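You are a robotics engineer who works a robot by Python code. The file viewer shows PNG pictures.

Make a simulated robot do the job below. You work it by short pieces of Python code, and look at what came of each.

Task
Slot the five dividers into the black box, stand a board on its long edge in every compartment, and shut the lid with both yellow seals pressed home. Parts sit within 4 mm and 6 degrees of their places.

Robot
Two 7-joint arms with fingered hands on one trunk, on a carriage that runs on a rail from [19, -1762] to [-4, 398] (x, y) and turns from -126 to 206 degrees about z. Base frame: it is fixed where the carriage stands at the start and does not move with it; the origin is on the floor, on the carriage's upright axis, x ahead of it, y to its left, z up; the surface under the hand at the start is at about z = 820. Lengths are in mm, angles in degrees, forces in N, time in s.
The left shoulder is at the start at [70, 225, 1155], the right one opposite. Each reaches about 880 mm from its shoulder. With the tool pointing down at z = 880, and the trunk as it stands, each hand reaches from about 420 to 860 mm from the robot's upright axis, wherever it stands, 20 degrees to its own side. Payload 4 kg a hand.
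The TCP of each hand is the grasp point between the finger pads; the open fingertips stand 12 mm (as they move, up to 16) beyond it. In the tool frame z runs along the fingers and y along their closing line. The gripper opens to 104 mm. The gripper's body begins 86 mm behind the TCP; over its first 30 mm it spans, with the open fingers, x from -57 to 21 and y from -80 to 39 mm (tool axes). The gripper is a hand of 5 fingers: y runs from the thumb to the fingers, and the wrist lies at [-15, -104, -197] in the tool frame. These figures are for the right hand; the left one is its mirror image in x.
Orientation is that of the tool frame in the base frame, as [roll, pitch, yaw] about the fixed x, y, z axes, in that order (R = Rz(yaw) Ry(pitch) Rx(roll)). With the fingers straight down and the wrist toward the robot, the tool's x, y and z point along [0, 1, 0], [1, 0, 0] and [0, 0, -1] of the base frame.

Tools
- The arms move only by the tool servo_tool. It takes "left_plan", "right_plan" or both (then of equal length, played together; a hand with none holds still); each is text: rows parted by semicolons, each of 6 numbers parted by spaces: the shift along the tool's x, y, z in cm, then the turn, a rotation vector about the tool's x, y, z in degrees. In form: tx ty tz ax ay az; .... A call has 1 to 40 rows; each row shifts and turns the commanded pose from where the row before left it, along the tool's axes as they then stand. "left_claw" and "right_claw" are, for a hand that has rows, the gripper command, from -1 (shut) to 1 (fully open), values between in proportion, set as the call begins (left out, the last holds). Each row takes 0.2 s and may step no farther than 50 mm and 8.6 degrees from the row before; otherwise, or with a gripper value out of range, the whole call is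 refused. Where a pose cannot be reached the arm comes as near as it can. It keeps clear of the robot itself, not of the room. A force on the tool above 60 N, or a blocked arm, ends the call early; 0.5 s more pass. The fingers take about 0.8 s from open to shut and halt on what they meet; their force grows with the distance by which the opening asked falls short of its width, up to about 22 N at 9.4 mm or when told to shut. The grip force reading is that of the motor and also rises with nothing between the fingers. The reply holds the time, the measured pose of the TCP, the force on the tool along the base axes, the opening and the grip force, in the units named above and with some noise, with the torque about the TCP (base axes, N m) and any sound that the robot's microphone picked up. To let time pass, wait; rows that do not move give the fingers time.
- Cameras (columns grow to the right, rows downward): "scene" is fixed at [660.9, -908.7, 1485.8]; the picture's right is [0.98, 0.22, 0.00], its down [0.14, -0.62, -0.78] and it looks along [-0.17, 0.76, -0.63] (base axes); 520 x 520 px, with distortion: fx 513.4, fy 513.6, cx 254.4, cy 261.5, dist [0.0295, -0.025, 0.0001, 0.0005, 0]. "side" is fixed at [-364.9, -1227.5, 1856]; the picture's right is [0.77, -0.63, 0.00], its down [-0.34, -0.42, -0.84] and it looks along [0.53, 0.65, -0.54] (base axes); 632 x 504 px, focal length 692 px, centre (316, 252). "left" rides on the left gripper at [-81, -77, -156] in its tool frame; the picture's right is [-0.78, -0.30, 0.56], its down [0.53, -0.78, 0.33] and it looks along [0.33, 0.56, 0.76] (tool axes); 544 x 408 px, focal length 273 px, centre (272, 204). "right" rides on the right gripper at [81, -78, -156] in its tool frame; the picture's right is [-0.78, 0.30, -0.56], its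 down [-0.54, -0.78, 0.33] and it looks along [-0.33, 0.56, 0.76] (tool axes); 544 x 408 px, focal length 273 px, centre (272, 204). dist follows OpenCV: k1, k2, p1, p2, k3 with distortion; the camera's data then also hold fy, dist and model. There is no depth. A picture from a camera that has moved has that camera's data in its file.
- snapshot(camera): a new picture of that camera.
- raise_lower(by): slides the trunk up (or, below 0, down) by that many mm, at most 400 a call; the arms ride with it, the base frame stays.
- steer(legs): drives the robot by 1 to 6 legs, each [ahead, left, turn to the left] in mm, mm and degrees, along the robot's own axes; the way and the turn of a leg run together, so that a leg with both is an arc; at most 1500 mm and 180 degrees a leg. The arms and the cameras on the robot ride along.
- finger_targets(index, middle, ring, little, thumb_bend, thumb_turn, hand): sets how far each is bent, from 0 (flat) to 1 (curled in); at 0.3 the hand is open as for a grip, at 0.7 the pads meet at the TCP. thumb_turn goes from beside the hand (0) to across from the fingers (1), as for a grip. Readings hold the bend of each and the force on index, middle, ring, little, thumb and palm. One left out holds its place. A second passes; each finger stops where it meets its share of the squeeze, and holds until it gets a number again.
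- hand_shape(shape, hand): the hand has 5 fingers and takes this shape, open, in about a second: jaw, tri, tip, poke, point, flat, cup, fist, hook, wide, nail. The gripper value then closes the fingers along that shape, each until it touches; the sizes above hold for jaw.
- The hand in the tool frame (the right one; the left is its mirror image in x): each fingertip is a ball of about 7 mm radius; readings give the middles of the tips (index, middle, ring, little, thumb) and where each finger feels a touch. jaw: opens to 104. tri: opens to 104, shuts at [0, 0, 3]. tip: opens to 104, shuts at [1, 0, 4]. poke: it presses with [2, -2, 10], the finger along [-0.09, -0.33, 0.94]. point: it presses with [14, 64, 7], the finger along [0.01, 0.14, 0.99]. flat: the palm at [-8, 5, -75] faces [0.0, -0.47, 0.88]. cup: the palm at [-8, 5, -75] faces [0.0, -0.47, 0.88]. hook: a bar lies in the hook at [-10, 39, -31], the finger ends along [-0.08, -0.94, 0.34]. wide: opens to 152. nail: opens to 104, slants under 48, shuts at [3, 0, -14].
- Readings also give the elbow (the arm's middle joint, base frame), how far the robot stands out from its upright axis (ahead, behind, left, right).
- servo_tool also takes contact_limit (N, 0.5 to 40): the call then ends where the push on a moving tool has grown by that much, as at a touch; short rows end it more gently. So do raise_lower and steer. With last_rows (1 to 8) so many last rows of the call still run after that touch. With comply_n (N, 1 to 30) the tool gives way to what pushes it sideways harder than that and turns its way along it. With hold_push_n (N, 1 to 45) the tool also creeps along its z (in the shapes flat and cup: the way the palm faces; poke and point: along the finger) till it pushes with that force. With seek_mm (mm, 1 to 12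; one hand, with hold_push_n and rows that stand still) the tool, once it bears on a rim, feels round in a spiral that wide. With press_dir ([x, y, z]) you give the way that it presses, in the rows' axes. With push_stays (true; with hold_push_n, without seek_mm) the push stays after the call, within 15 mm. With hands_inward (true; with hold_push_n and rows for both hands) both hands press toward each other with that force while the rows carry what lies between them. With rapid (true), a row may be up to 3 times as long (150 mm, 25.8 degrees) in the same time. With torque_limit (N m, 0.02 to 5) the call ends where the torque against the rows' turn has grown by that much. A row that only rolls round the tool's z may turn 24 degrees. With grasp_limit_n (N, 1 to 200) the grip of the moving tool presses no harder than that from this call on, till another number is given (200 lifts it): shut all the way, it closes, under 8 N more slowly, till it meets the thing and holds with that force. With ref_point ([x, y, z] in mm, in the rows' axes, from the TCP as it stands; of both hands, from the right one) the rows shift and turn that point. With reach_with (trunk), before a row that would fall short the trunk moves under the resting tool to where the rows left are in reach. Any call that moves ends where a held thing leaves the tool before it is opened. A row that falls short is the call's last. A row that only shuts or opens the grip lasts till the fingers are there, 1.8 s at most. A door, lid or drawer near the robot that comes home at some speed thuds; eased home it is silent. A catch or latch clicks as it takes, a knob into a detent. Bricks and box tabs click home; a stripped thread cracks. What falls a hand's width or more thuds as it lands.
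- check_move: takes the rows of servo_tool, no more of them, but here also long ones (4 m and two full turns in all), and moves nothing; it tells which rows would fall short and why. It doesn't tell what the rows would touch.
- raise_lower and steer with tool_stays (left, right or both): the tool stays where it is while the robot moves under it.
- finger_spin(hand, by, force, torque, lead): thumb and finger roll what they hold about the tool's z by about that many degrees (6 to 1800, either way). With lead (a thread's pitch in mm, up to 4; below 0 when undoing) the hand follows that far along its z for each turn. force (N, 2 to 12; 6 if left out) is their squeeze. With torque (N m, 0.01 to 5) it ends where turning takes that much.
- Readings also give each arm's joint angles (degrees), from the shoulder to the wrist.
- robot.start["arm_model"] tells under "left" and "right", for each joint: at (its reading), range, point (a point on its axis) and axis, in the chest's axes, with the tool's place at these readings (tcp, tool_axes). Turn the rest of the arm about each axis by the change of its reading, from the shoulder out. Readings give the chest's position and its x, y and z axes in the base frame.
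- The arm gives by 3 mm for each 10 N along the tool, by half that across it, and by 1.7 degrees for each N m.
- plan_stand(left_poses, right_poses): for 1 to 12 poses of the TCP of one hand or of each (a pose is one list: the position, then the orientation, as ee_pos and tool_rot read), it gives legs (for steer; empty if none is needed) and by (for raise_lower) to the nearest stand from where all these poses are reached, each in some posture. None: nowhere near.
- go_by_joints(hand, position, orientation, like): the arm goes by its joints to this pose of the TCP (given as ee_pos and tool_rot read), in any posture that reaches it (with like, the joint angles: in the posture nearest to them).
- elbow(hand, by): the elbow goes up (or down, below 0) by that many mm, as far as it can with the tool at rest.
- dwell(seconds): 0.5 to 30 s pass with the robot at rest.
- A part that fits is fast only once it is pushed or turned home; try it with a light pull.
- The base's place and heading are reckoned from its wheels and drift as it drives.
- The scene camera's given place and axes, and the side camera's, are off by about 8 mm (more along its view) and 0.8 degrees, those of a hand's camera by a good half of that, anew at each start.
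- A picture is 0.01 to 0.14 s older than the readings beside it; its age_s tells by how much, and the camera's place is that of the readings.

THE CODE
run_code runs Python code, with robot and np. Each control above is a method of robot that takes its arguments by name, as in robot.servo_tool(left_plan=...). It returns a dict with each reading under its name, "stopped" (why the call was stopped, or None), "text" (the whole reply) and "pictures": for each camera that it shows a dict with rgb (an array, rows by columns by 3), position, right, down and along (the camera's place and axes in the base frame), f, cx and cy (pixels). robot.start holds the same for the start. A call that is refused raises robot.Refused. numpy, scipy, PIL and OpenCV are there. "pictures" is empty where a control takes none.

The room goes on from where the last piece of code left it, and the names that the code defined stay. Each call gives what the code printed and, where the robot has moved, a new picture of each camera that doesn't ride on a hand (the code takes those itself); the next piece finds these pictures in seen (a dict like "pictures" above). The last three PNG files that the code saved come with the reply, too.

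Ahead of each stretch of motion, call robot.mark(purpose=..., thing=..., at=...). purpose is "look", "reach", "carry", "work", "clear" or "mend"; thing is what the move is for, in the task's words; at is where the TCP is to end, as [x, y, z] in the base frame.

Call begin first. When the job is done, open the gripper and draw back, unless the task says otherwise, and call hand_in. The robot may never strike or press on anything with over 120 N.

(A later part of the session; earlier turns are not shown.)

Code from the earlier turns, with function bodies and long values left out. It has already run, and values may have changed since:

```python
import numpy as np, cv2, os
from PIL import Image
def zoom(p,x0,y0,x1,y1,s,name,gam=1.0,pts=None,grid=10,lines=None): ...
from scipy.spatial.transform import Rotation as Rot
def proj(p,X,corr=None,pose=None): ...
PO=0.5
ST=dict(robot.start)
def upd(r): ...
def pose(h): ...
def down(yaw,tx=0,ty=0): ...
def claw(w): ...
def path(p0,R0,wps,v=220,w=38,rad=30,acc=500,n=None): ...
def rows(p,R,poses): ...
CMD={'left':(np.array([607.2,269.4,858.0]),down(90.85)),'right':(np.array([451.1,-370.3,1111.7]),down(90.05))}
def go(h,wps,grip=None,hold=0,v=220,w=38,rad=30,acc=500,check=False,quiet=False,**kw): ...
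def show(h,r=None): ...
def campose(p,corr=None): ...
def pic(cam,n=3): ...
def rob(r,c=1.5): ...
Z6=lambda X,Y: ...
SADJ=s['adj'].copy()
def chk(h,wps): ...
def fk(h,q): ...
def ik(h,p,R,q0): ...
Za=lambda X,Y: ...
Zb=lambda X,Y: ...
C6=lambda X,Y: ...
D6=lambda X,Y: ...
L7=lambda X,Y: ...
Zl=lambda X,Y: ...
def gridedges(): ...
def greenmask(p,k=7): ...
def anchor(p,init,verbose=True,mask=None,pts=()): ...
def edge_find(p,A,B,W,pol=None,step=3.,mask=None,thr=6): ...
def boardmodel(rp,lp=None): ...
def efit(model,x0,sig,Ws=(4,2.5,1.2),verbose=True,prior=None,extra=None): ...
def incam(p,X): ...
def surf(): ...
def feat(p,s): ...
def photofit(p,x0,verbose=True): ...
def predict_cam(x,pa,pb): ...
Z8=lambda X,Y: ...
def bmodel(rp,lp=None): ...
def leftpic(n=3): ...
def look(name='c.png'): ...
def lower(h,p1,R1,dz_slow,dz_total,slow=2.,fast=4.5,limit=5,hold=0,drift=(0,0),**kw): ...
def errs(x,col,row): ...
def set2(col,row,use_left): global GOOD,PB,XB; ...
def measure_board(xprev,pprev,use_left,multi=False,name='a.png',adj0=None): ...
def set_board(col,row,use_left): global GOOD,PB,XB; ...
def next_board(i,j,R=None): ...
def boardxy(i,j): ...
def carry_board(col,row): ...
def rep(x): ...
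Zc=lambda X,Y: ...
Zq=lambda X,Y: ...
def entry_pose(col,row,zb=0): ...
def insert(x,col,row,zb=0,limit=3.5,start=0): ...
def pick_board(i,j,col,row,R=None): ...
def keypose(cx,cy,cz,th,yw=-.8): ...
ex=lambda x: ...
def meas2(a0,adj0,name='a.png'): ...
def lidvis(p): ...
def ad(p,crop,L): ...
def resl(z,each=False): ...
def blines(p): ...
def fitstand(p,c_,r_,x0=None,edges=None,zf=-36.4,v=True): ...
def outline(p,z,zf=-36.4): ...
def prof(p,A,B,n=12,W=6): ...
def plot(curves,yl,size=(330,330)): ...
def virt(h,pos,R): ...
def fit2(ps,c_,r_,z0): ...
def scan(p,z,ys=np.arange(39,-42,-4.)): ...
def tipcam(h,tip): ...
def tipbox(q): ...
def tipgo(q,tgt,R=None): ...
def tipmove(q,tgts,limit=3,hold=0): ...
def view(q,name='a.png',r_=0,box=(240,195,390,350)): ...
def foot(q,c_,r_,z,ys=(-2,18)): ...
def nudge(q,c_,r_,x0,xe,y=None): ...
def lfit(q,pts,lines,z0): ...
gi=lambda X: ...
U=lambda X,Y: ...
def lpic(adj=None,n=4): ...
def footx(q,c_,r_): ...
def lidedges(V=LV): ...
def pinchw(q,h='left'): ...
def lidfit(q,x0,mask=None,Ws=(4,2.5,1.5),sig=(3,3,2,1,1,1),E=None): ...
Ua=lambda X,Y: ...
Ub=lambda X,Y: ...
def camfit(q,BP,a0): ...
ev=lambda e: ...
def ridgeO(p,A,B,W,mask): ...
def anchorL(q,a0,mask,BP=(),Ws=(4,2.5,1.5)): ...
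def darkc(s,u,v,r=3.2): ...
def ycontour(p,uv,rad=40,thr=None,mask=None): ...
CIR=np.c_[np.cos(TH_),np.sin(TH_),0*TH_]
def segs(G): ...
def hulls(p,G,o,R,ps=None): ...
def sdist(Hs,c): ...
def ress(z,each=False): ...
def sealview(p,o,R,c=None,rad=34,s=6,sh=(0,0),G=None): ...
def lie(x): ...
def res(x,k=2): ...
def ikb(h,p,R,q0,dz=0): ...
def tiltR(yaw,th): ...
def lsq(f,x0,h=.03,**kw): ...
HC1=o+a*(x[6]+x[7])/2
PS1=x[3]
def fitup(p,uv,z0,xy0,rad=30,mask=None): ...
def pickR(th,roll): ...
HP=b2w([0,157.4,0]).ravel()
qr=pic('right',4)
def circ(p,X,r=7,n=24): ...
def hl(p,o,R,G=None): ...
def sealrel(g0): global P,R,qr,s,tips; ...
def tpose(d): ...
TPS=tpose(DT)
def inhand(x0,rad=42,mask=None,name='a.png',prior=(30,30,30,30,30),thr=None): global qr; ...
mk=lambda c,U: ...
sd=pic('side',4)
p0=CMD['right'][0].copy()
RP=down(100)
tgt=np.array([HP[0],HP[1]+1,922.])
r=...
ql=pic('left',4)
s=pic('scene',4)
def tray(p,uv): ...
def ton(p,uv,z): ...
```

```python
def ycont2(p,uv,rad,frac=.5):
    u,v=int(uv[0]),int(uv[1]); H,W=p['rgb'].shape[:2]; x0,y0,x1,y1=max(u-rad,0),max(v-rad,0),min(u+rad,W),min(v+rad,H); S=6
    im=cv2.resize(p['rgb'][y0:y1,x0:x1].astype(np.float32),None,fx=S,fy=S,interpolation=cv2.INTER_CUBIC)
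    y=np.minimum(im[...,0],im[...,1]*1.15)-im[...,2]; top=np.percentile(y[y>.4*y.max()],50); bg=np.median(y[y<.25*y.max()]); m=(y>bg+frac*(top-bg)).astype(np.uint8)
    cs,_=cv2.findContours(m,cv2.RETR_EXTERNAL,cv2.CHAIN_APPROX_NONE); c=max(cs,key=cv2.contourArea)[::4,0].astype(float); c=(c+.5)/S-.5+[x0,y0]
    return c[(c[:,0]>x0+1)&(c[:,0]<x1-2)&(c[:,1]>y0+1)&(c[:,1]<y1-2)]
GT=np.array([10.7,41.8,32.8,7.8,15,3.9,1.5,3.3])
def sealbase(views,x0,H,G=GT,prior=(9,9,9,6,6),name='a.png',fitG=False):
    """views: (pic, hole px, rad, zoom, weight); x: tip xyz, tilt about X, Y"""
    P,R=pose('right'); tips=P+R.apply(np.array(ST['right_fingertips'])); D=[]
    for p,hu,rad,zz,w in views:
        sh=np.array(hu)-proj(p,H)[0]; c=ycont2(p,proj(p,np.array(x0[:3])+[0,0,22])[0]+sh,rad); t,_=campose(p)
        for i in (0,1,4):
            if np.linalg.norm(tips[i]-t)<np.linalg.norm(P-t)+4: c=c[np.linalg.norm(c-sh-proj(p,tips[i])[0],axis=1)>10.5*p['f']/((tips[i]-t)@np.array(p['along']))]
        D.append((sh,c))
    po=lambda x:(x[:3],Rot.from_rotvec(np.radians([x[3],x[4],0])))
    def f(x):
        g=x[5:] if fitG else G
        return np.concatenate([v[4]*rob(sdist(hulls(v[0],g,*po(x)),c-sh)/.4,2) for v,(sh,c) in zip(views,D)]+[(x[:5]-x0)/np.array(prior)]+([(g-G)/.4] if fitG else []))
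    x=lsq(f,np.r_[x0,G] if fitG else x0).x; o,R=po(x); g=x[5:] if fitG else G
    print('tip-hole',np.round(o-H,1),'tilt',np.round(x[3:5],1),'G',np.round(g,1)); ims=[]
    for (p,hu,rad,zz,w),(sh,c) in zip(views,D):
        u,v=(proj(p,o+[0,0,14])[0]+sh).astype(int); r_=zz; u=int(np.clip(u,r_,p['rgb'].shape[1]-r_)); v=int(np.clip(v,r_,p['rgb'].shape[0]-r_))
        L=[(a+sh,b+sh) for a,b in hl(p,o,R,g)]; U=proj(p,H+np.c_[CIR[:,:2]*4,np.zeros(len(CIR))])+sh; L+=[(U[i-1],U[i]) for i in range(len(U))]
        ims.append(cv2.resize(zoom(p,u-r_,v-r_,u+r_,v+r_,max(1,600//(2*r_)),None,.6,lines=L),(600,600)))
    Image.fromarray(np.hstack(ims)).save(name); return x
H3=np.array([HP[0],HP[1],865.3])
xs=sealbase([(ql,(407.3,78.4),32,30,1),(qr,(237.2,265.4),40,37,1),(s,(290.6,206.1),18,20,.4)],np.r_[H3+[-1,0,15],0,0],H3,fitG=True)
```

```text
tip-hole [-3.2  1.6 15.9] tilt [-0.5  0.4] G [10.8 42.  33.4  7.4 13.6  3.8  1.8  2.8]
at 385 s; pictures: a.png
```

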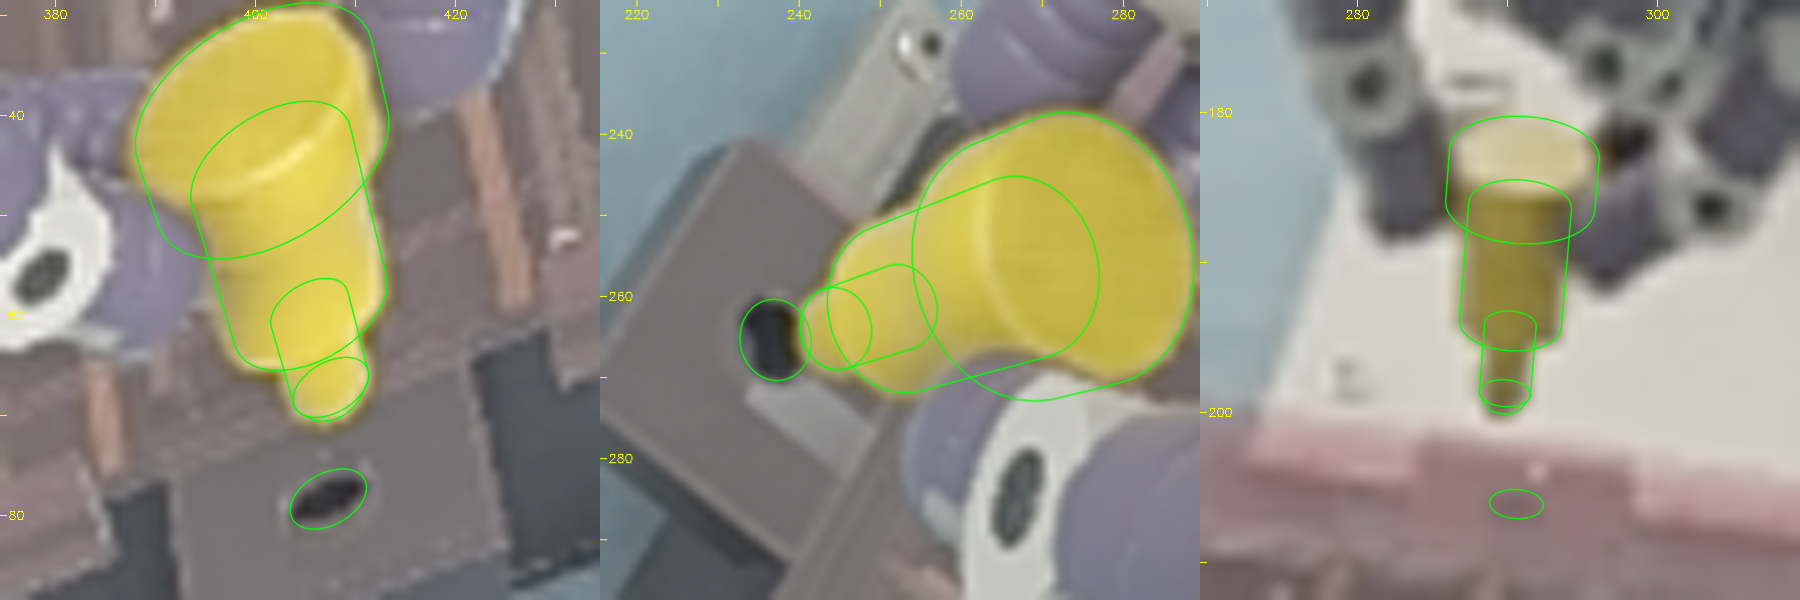

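```python
GT=xs[5:].copy()
p0=CMD['right'][0].copy(); tgt=p0+[3,-1.3,-11.5]
robot.mark(purpose='carry',thing='second yellow seal',at=tgt.round(1).tolist())
r=go('right',[(tgt,None)],v=30,acc=120,hold=2)
ql=pic('left',4); qr=pic('right',4); s=pic('scene',4); s['adj']=SADJ
print(proj(ql,H3),proj(qr,H3))
Image.fromarray(np.hstack([zoom(ql,380,35,430,105,12,None,.6),zoom(qr,220,230,270,300,12,None,.6),zoom(s,275,178,310,227,17,None,.6)[np.minimum(np.arange(840),832)]])).save('a.png')
```

```text
right t 386.4 pos [540.1, 60.0, 907.5] rot [-180.0, 0.6, 100.3] F [-0.5, 0.0, -1.0] T [0.0, 0.02, 0.06] w 12.8 ff [4.2, 3.9, 0.0, 0.1, 8.6, 0.0] stop None
[[405.6  76.3]] [[242.9 267.6]]
at 386 s; pictures: scene, side, a.png
```

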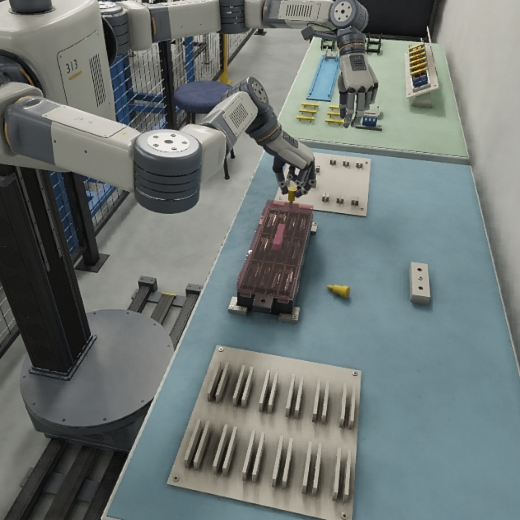

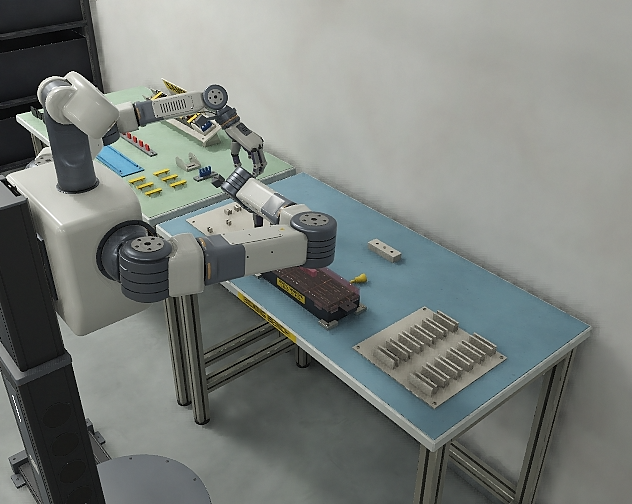

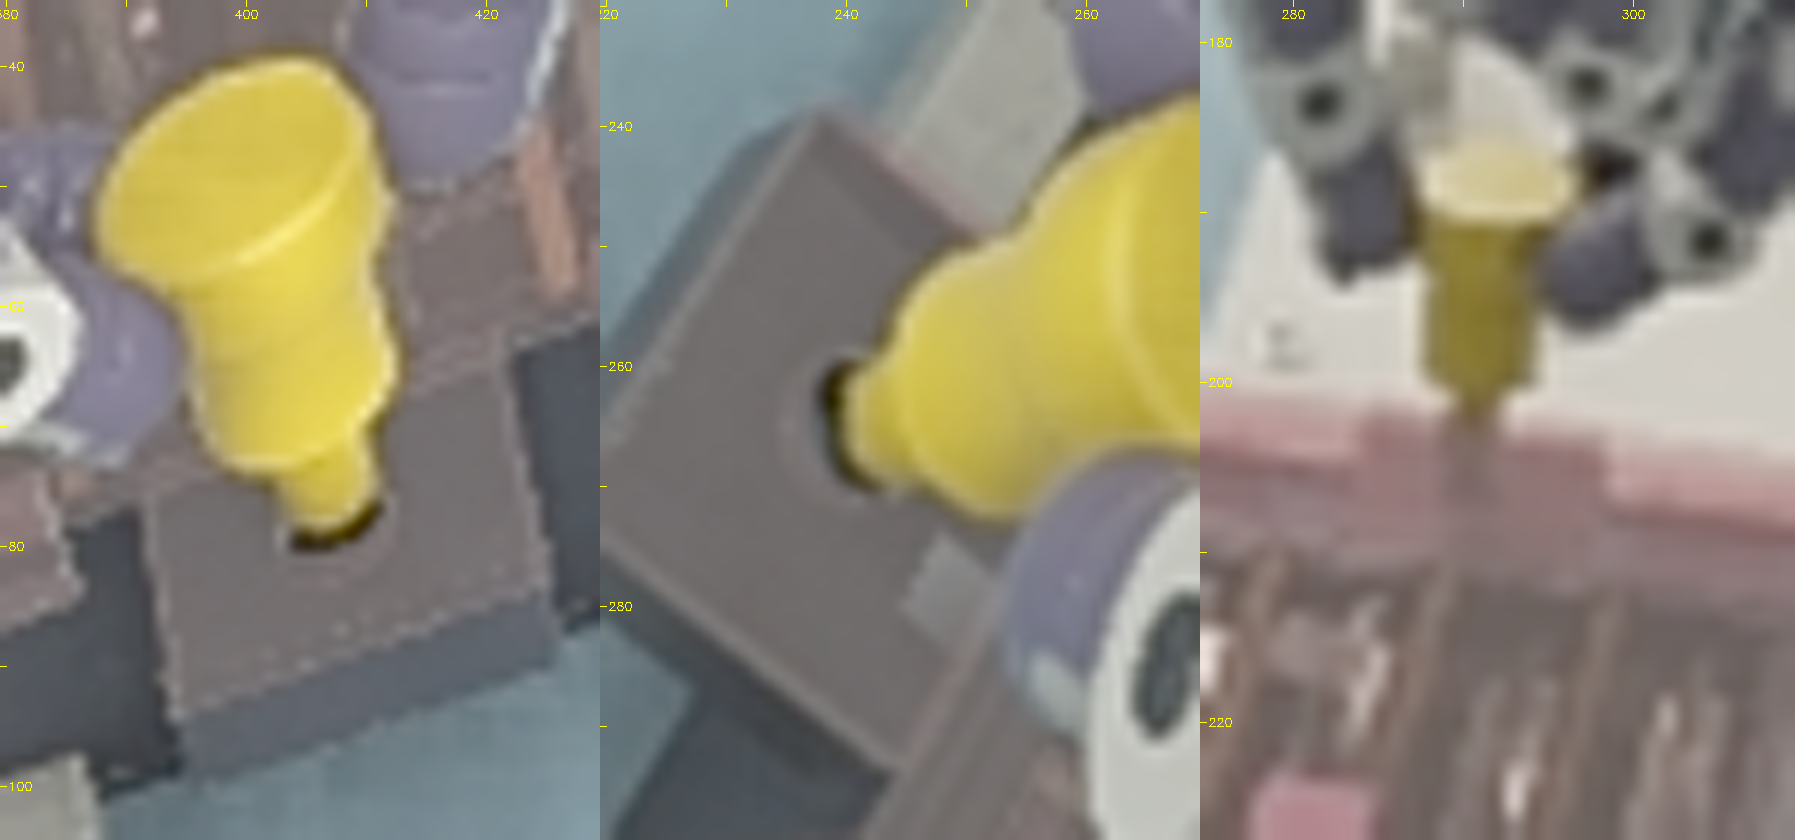

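```python
xs=sealbase([(ql,(407.3,78.0),32,30,1),(qr,(241.6,264.9),40,37,1)],np.r_[H3+[0,0,4],0,0],H3)
```

```text
tip-hole [-0.4  0.1  3.8] tilt [-0.7  0.9] G [10.7 41.8 32.8  7.8 15.   3.9  1.5  3.3]
at 386 s; pictures: a.png
```

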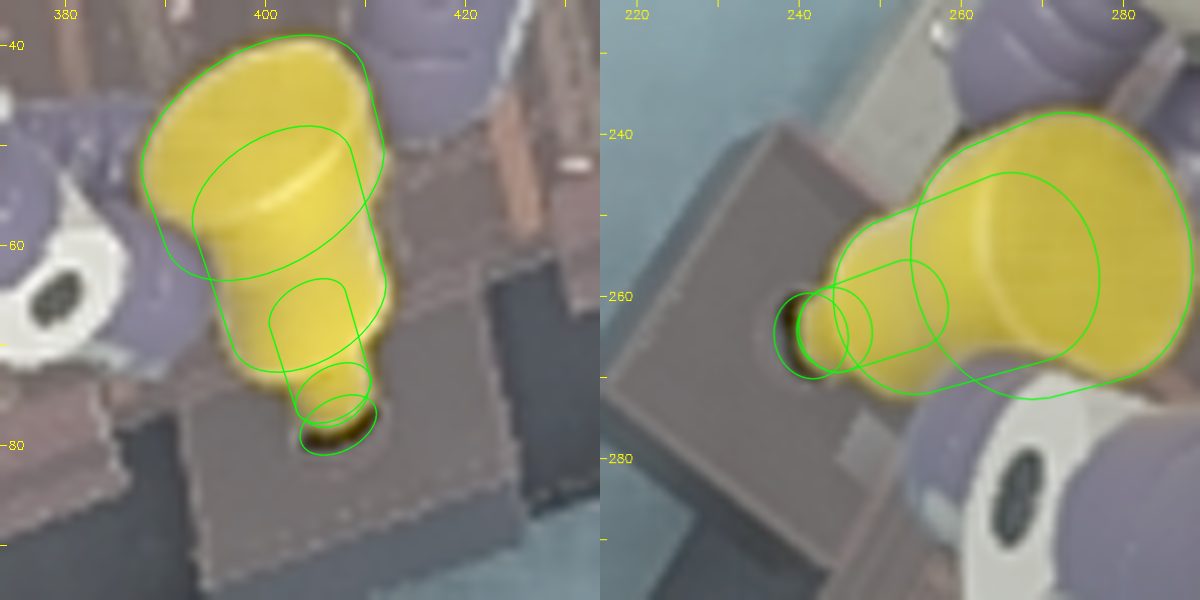

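```python
p0=CMD['right'][0].copy(); print(p0)
robot.mark(purpose='work',thing='second yellow seal into its hole',at=(p0-[0,0,19]).round(1).tolist())
r=lower('right',p0-[0,0,1.5],CMD['right'][1],7,17.5,slow=1.5,fast=2.,limit=4)
print([l for l in r['text'].split('\n') if 'sound' in l.lower() or 'click' in l.lower() or 'heard' in l.lower()], ST['right_touch'])
def lookP():
    global ql,qr,s
    ql=pic('left',4); qr=pic('right',4); s=pic('scene',4); s['adj']=SADJ
    Image.fromarray(np.hstack([zoom(ql,378,35,428,105,12,None,.6),zoom(qr,228,230,298,300,12,None,.6),zoom(s,275,178,310,227,17,None,.6)[np.minimum(np.arange(840),832)]])).save('a.png')
lookP()
```

```text
[541.9  59.9 910.5]
right t 388.4 pos [539.9, 59.9, 899.3] rot [-180.0, 0.7, 100.2] F [0.5, 0.4, -1.8] T [0.03, 0.0, 0.0] w 13.6 ff [7.1, 5.6, 0.0, 0.1, 10.9, 0.1] stop stopped in row 7 (right hand): the force on the tool changed by as much as was asked; the commanded pose now lies on the row's line, as far along as the tool got
   > stopped in row 7 (right hand): the force on the tool changed by as much as was asked; the commanded pose now lies on the row's line, as far along as the tool got
[] [[6.1, 10.0, 3.7], [-5.8, 8.4, 4.0], None, None, [0.0, -9.8, 2.7]]
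at 388 s; pictures: scene, side
```

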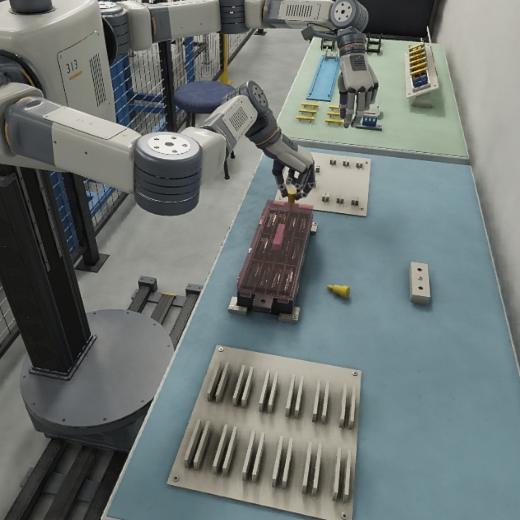

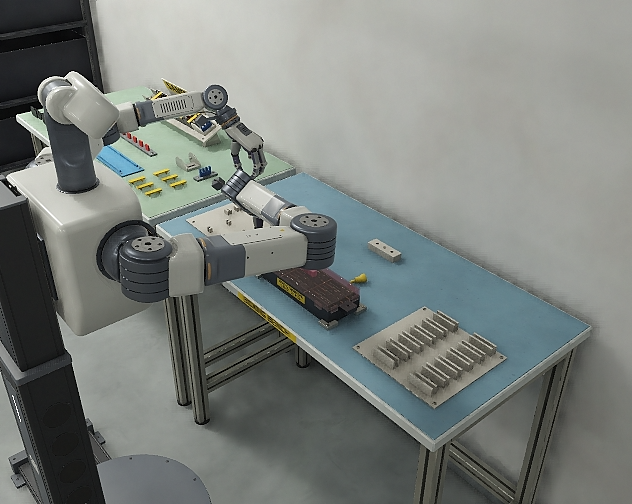

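```python
print(r['text'][:500])
lookP()
xs=sealbase([(ql,(407.3,78.0),32,30,1),(qr,proj(qr,H3)[0]+[-1.3,-2.5],40,37,.3)],np.r_[H3+[0,0,-4],0,0],H3,prior=(.5,.5,9,6,6),name='b.png')
```

```text
time: 388.4
left_ee_pos: [629.8, 279.8, 987.5]
left_tool_rot: [-180.0, -0.1, 24.8]
left_contact_force: [-0.8, 0.0, -0.1]
left_ft_torque: [-0.04, -0.01, 0.02]
left_grip_width: 31.2
left_grasp_force: 0.1
left_shape: tri
left_bend: [0.57, 0.58, 0.95, 0.96, 0.57, 1.0]
left_finger forces: [0.0, 0.1, 0.0, 0.0, 0.1, 0.0]
left_fingertips: [[-8.8, 23.0, 3.5], [7.5, 22.4, 3.4], [25.2, -6.5, -54.7], [36.8, -8.4, -62.0], [0.4, -22.1, 2.8]]
left_joint angles: [88.3, 51.8, -81.7, 73.8, 113.2, -69.8, -46.8]
le
tip-hole [ 0.2 -0.1 -4.1] tilt [-0.3 -1. ] G [10.7 41.8 32.8  7.8 15.   3.9  1.5  3.3]
at 388 s; pictures: b.png
```

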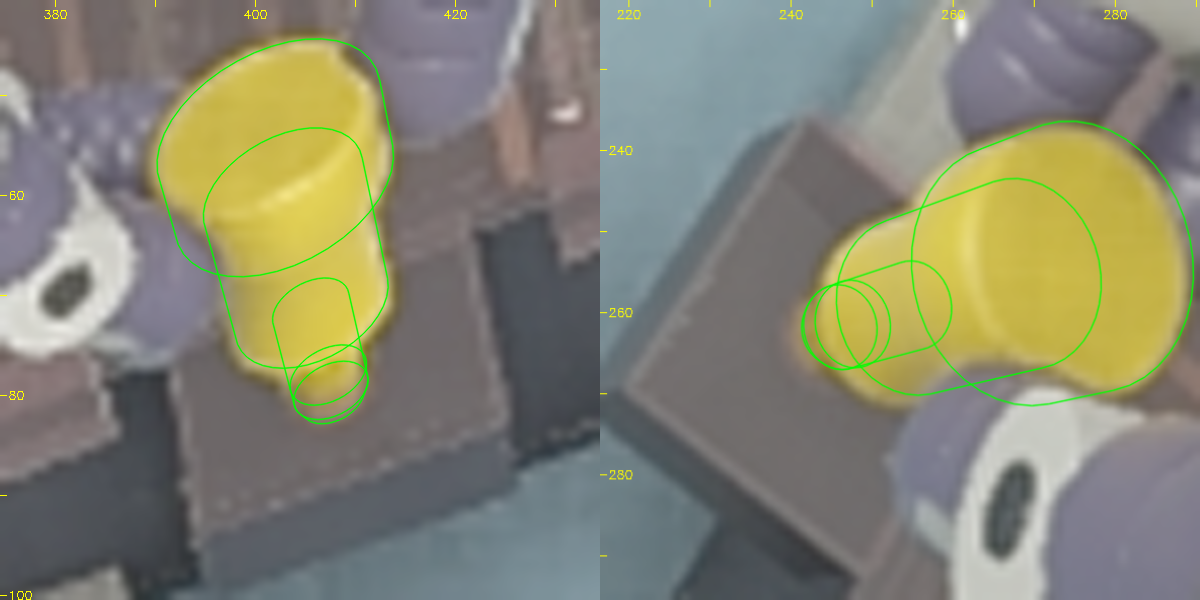

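```python
p0=CMD['right'][0].copy(); R0=CMD['right'][1]
robot.mark(purpose='work',thing='press second yellow seal home',at=(p0-[0,0,11]).round(1).tolist())
ps=[(p0,R0)]+[(p0-[0,0,d],R0) for d in np.arange(1.2,15.7,1.2)]
r=upd(robot.servo_tool(right_plan='; '.join(rows(p0,R0,ps)),contact_limit=14,grasp_limit_n=200)); show('right',r)
CMD['right']=ps[-1] if r['stopped'] is None else pose('right')
print([l for l in r['text'].split('\n') if not l.startswith(('left','right'))], ST['right_touch'],ST['right_fingertips'])
lookP()
```

```text
right t 391.4 pos [539.5, 59.8, 891.3] rot [179.7, 0.7, 100.2] F [1.0, -1.9, 10.1] T [0.01, -0.01, -0.01] w 11.6 ff [13.2, 19.6, 0.0, 0.0, 23.5, 0.0] stop None
   > heard: snap
['time: 391.4', 'trunk travel left (down, up): [-649.0, 291.0]', 'robot x, y, heading: [0.0, -0.3, 0.1]', 'stands out: [694.0, 228.0, 619.0, 1984.0]', 'chest position: [-0.8, 0.5, 1154.0]', 'chest axes: [[1.0, 0.0, 0.0007], [0.0, 1.0, 0.0003], [-0.0007, -0.0003, 1.0]]', 'heard: snap'] [[7.2, 9.3, 4.2], [-4.6, 8.2, 4.5], None, None, [0.7, -8.4, 3.2]] [[7.3, 13.7, 3.3], [-6.6, 11.4, 3.4], [-25.0, -5.3, -65.2], [-37.2, -4.7, -69.9], [0.9, -14.4, 3.4]]
at 391 s; pictures: scene, side
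```

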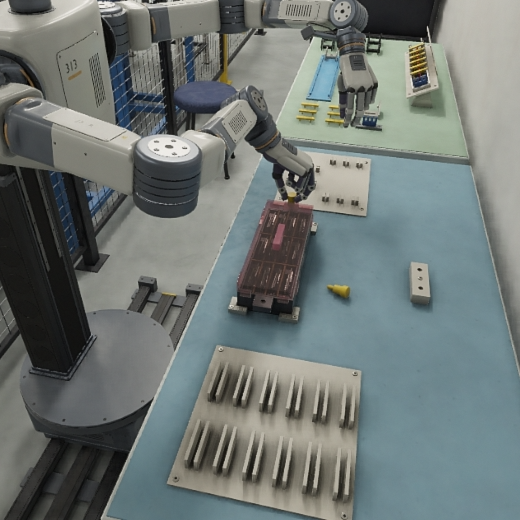

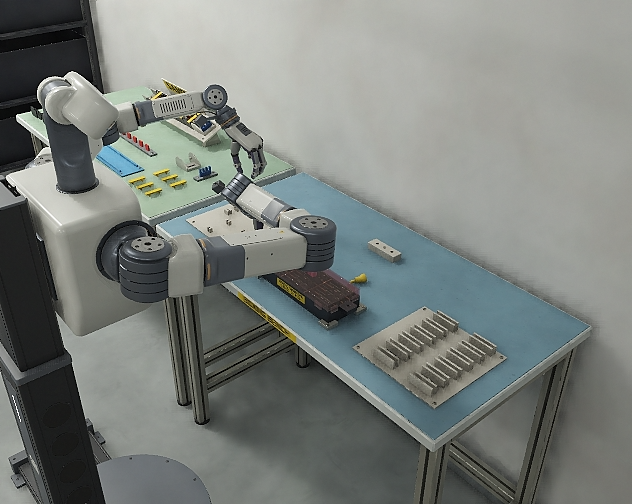

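```python
lookP()
Image.fromarray(np.hstack([zoom(ql,378,45,428,105,14,None,.6),zoom(qr,228,230,298,300,12,None,.6)])).save('c.png')
xs=sealbase([(ql,(407.3,78.0),32,30,1)],np.r_[H3+[0,0,-12],0,0],H3,prior=(.3,.3,9,1,1),name='b.png')
```

```text
tip-hole [  0.5   0.2 -13.5] tilt [0.3 0.2] G [10.7 41.8 32.8  7.8 15.   3.9  1.5  3.3]
at 391 s; pictures: c.png, b.png
```

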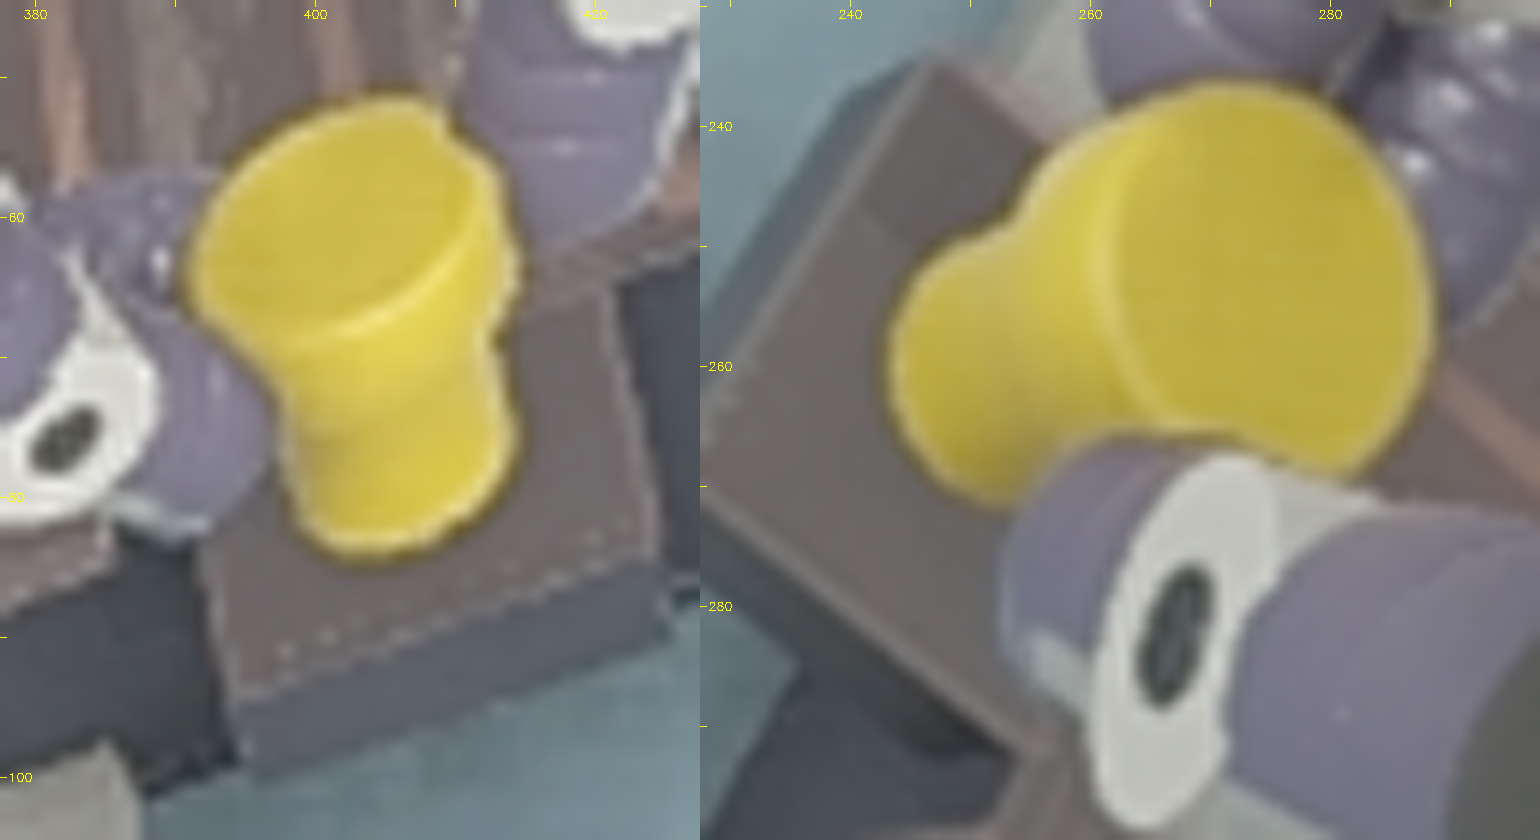

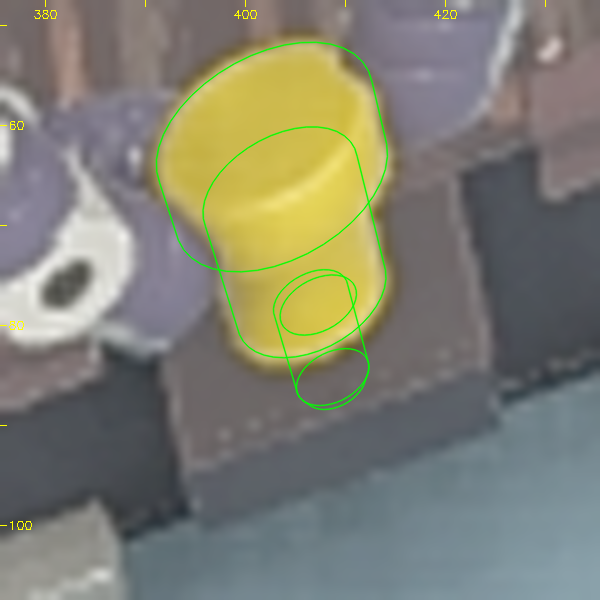

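```python
p0,R0=CMD['right']
robot.mark(purpose='work',thing='light pull on second yellow seal',at=[539.5,59.8,893])
ps=[(p0+[0,0,d],R0) for d in np.arange(1.5,9.1,1.5)]
r=upd(robot.servo_tool(right_plan='; '.join(rows(p0,R0,ps)),contact_limit=14)); show('right',r)
CMD['right']=ps[-1] if r['stopped'] is None else pose('right')
lookP()
Image.fromarray(np.hstack([zoom(ql,378,45,428,105,14,None,.6),zoom(qr,228,230,298,300,12,None,.6)])).save('c.png')
xs=sealbase([(ql,(407.3,78.0),32,30,1)],np.r_[H3+[0,0,-12],0,0],H3,prior=(.3,.3,9,1,1),name='b.png')
```

```text
right t 392.8 pos [539.8, 59.1, 891.7] rot [-179.9, 0.7, 100.2] F [1.8, 0.1, -3.7] T [-0.01, -0.04, -0.01] w 11.5 ff [12.3, 17.2, 0.0, 0.0, 20.6, 0.0] stop None
tip-hole [  0.1   0.2 -13.1] tilt [ 0.6 -0.6] G [10.7 41.8 32.8  7.8 15.   3.9  1.5  3.3]
at 393 s; pictures: scene, side, c.png, b.png
```

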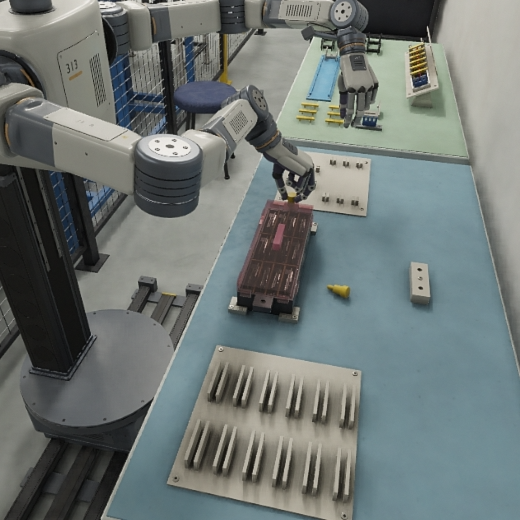

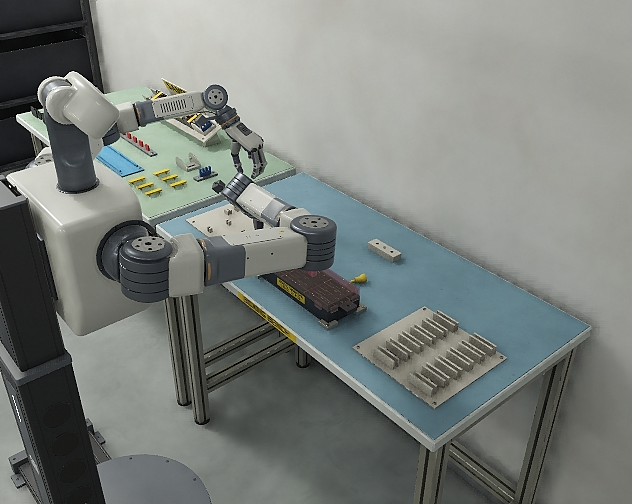

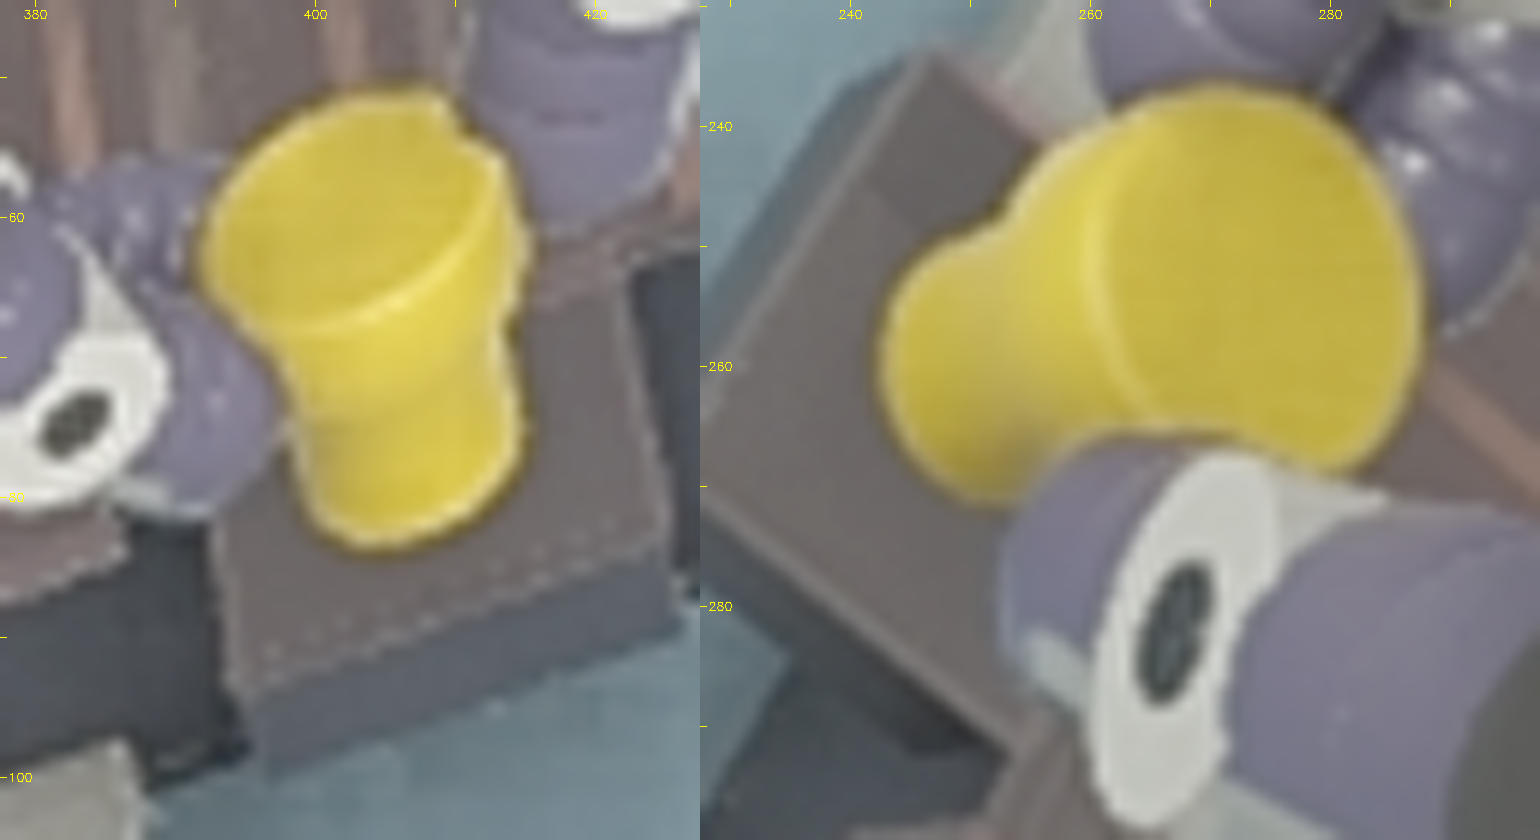

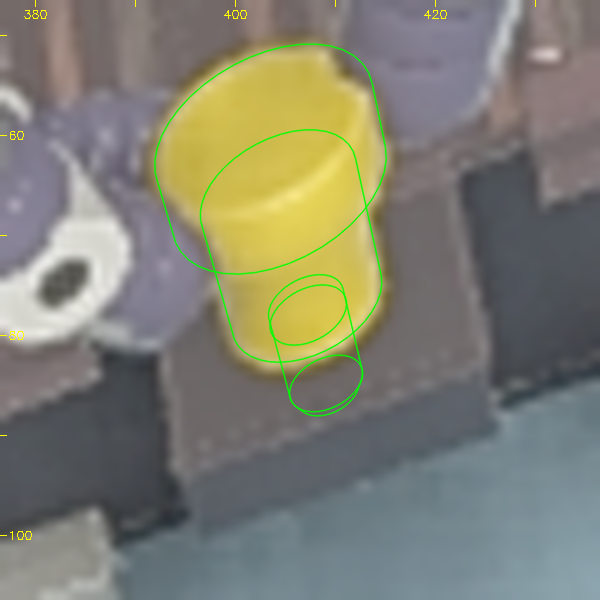

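```python
p0,R0=CMD['right']
robot.mark(purpose='clear',thing='second yellow seal',at=[540,60,945])
ps=[(p0-[0,0,1.5],R0)]*3; ps+=path(*ps[-1],[(np.array([543,58,948.]),R0)],v=150,acc=350)
r=upd(robot.servo_tool(right_plan='; '.join(rows(p0,R0,ps)),right_claw=claw(38))); CMD['right']=ps[-1]; show('right',r)
R1=pickR(0,4); hov=HC1+[0,0,5]-R1.apply([0,0,45])
robot.mark(purpose='reach',thing='first yellow seal (lying)',at=hov.round(1).tolist())
r=upd(robot.hand_shape(shape='tip',hand='right')); show('right',r); print(ST['right_fingertips'])
W=[((615,-50,948),down(40)),(hov+[-4,0,40],pickR(0,4)),(hov,R1)]
print(go('right',W,check=True).split('\n')[0])
```

```text
right t 394.8 pos [543.5, 58.1, 948.7] rot [-179.9, 0.7, 100.2] F [0.9, -0.4, 0.8] T [0.01, -0.02, 0.0] w 38.4 ff [0.0, 0.0, 0.1, 0.1, 0.1, 0.1] stop None
right t 395.7 pos [543.4, 58.1, 948.2] rot [-179.8, 0.7, 100.2] F [0.8, -0.7, -0.7] T [0.01, 0.0, -0.02] w 99.8 ff [0.1, 0.0, 0.1, 0.1, 0.1, 0.1] stop None
[[-0.1, 54.3, 4.8], [-8.4, -4.2, -44.1], [-24.5, -7.0, -55.7], [-36.2, -8.5, -61.2], [0.7, -59.6, 1.8]]
every row is in reach
at 396 s; pictures: scene, side
```

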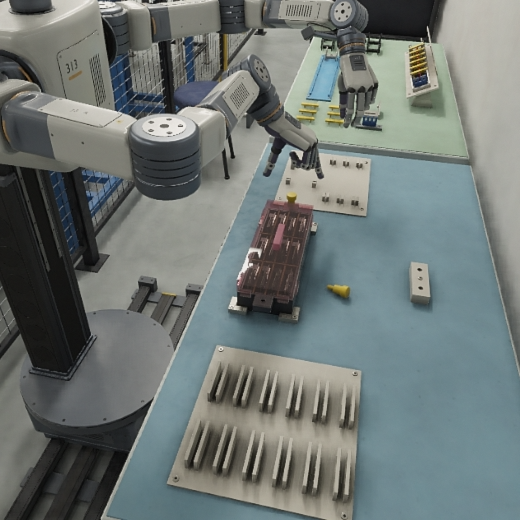

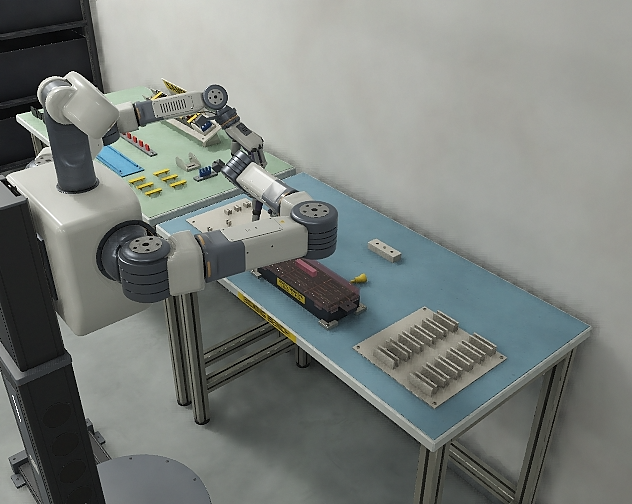

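```python
r=go('right',W,grip=38,hold=2,v=200,w=38,acc=400)
print(ST['right_fingertips'],ST['right_joint angles'],CMD['right'][0], CMD['right'][1].as_euler('xyz',degrees=True))
qr=pic('right',4); s=pic('scene',4); s['adj']=SADJ
tp=np.array(ST['right_fingertips']); U=proj(qr,tp,pose=TPS); print(U)
Image.fromarray(qr['rgb']).resize((1088,816)).save('b.png')
Image.fromarray(np.hstack([zoom(qr,190,195,330,335,6,None,.7,pts=U[[0,4]]),zoom(s,300,240,370,310,12,None,.7)])).save('a.png')
```

```text
right t 400.2 pos [685.1, -162.5, 880.2] rot [-176.0, 0.1, -20.4] F [-0.5, 0.0, -0.1] T [-0.01, 0.0, -0.02] w 33.7 ff [0.0, 0.0, 0.0, 0.0, 0.0, 0.0] stop None
[[-0.3, 24.8, 4.4], [-9.1, -4.1, -47.4], [-24.9, -6.9, -55.0], [-35.2, -8.8, -60.6], [-0.4, -26.5, 3.4]] [85.9, -2.4, -99.5, 23.2, -106.2, 106.3, -46.1] [ 683.2 -163.4  881.3] [-176.1   -0.   -20.9]
[[282.5 226.4]
 [337.7 254.1]
 [369.1 270.5]
 [391.1 281.4]
 [260.6 295.5]]
at 400 s; pictures: scene, side, b.png, a.png
```

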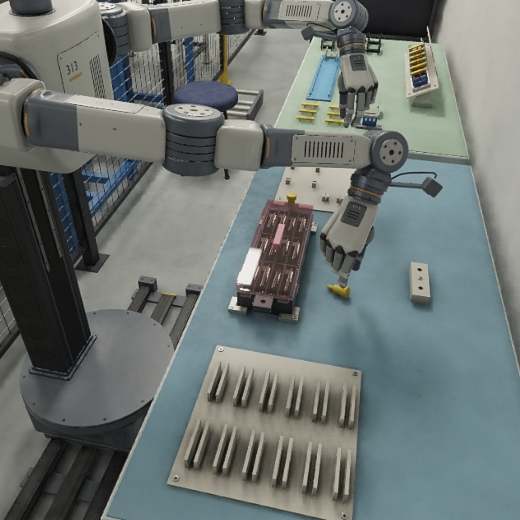

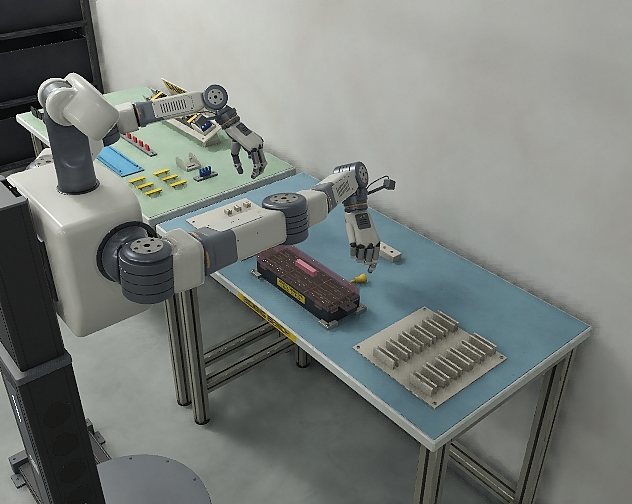

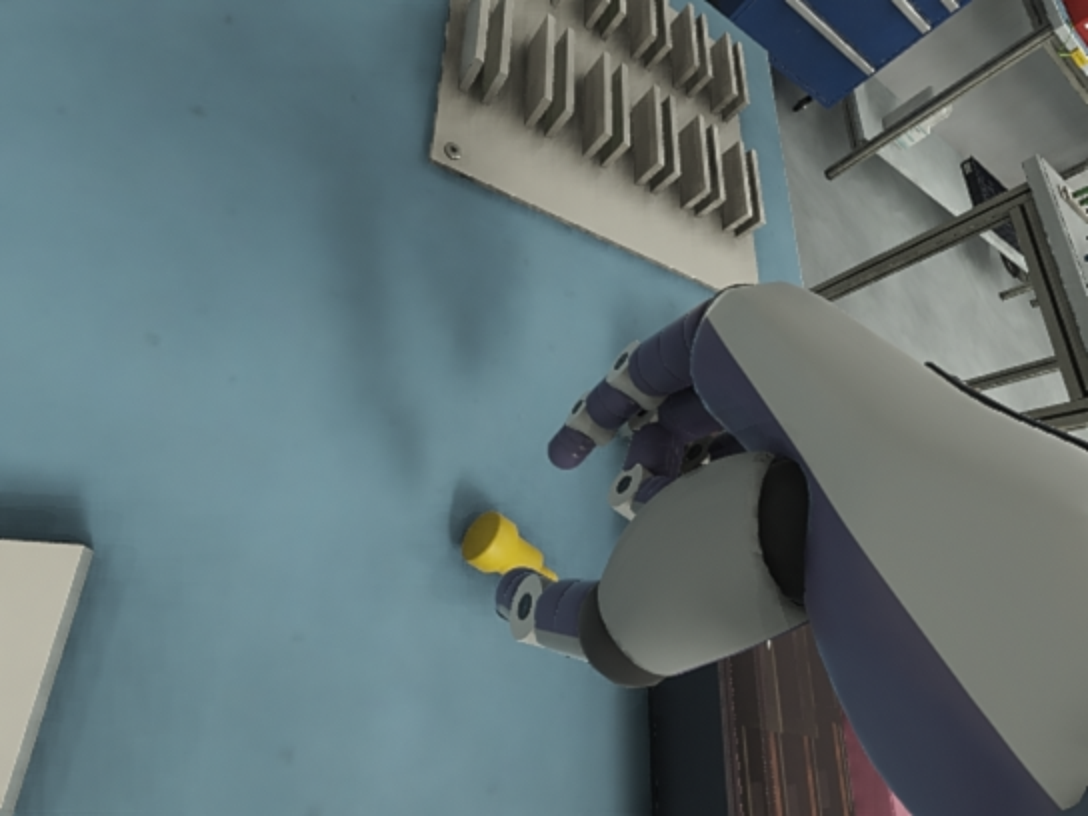

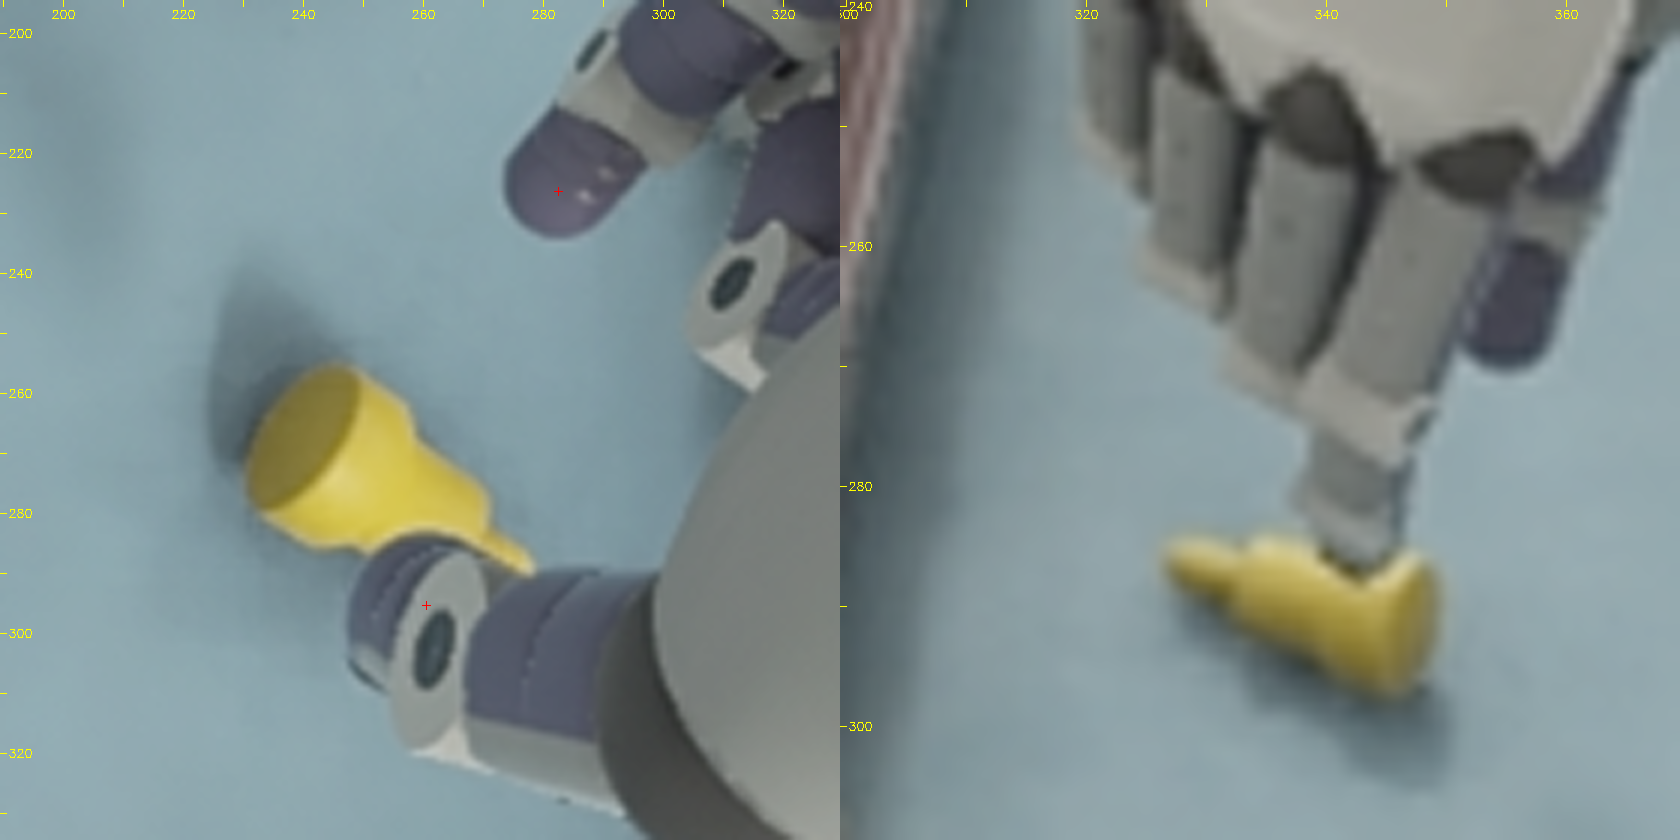

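```python
GL=np.array([10.8,42,33,7.5,14,3.8,1.6,3.])
def lyfit(zprior=831.4,sz=1.5,name='a.png',drop=None):
    global qr
    qr=pic('right',4); P,R=pose('right'); tp=np.array(ST['right_fingertips']); U=proj(qr,tp,pose=TPS)
    def po(x):
        o,Rb,a=lie(np.r_[0,0,0,x[3],x[4]]); Rt=R.inv()*Rb; return x[:3]-Rt.apply([0,0,37.5]),Rt
    h0=R.inv().apply(HC1-P); x0=np.r_[h0,PS1,10.8]; o,Rt=po(x0); uv=proj(qr,o+Rt.apply([0,0,24]),pose=TPS)[0]
    c=ycont2(qr,uv,45); im=qr['rgb'].astype(int)
    # keep outline points whose outside is blue table
    cen=c.mean(0); n=np.roll(c,-3,0)-np.roll(c,3,0); n=np.c_[n[:,1],-n[:,0]]; n/=np.linalg.norm(n,axis=1)[:,None]+1e-9
    if ((c-cen)*n).sum()<0: n=-n
    e=(c+3*n).round().astype(int); px=im[e[:,1],e[:,0]]; c=c[px[:,1]>px[:,0]+6]
    f=lambda x:np.r_[rob(sdist(hulls(qr,GL,*po(x),ps=TPS),c)/.4,2)*.5,((P+R.apply(x[:3]))[2]-zprior)/sz*3,(x[3]-PS1)/3,(x[4]-10.8)/.3]
    x=lsq(f,x0).x; o,Rt=po(x); print('head in tool',np.round(x[:3],1),'base',np.round(P+R.apply(x[:3]),1),'heading',round(x[3],1),'axis in tool',np.round(Rt.apply([0,0,1]),3))
    L=[(h[i],h[(i+1)%len(h)]) for h in hulls(qr,GL,o,Rt,ps=TPS) for i in range(len(h))]
    s=pic('scene',4)
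    Image.fromarray(np.hstack([zoom(qr,215,205,320,310,8,None,.7,lines=L,pts=np.r_[c[::4],U[[0,4]]]),zoom(s,310,255,370,315,14,None,.7)])).save(name); return x
xl=lyfit(); xl2=lyfit(sz=30,name='b.png')
```

```text
head in tool [-4.4 -0.8 49.2] base [ 682.4 -156.9  831.1] heading -21.3 axis in tool [ 1.   0.  -0.2]
head in tool [-5.4 -0.  51.5] base [ 681.3 -157.2  828.9] heading -20.9 axis in tool [ 1.  -0.  -0.2]
at 400 s; pictures: a.png, b.png
```

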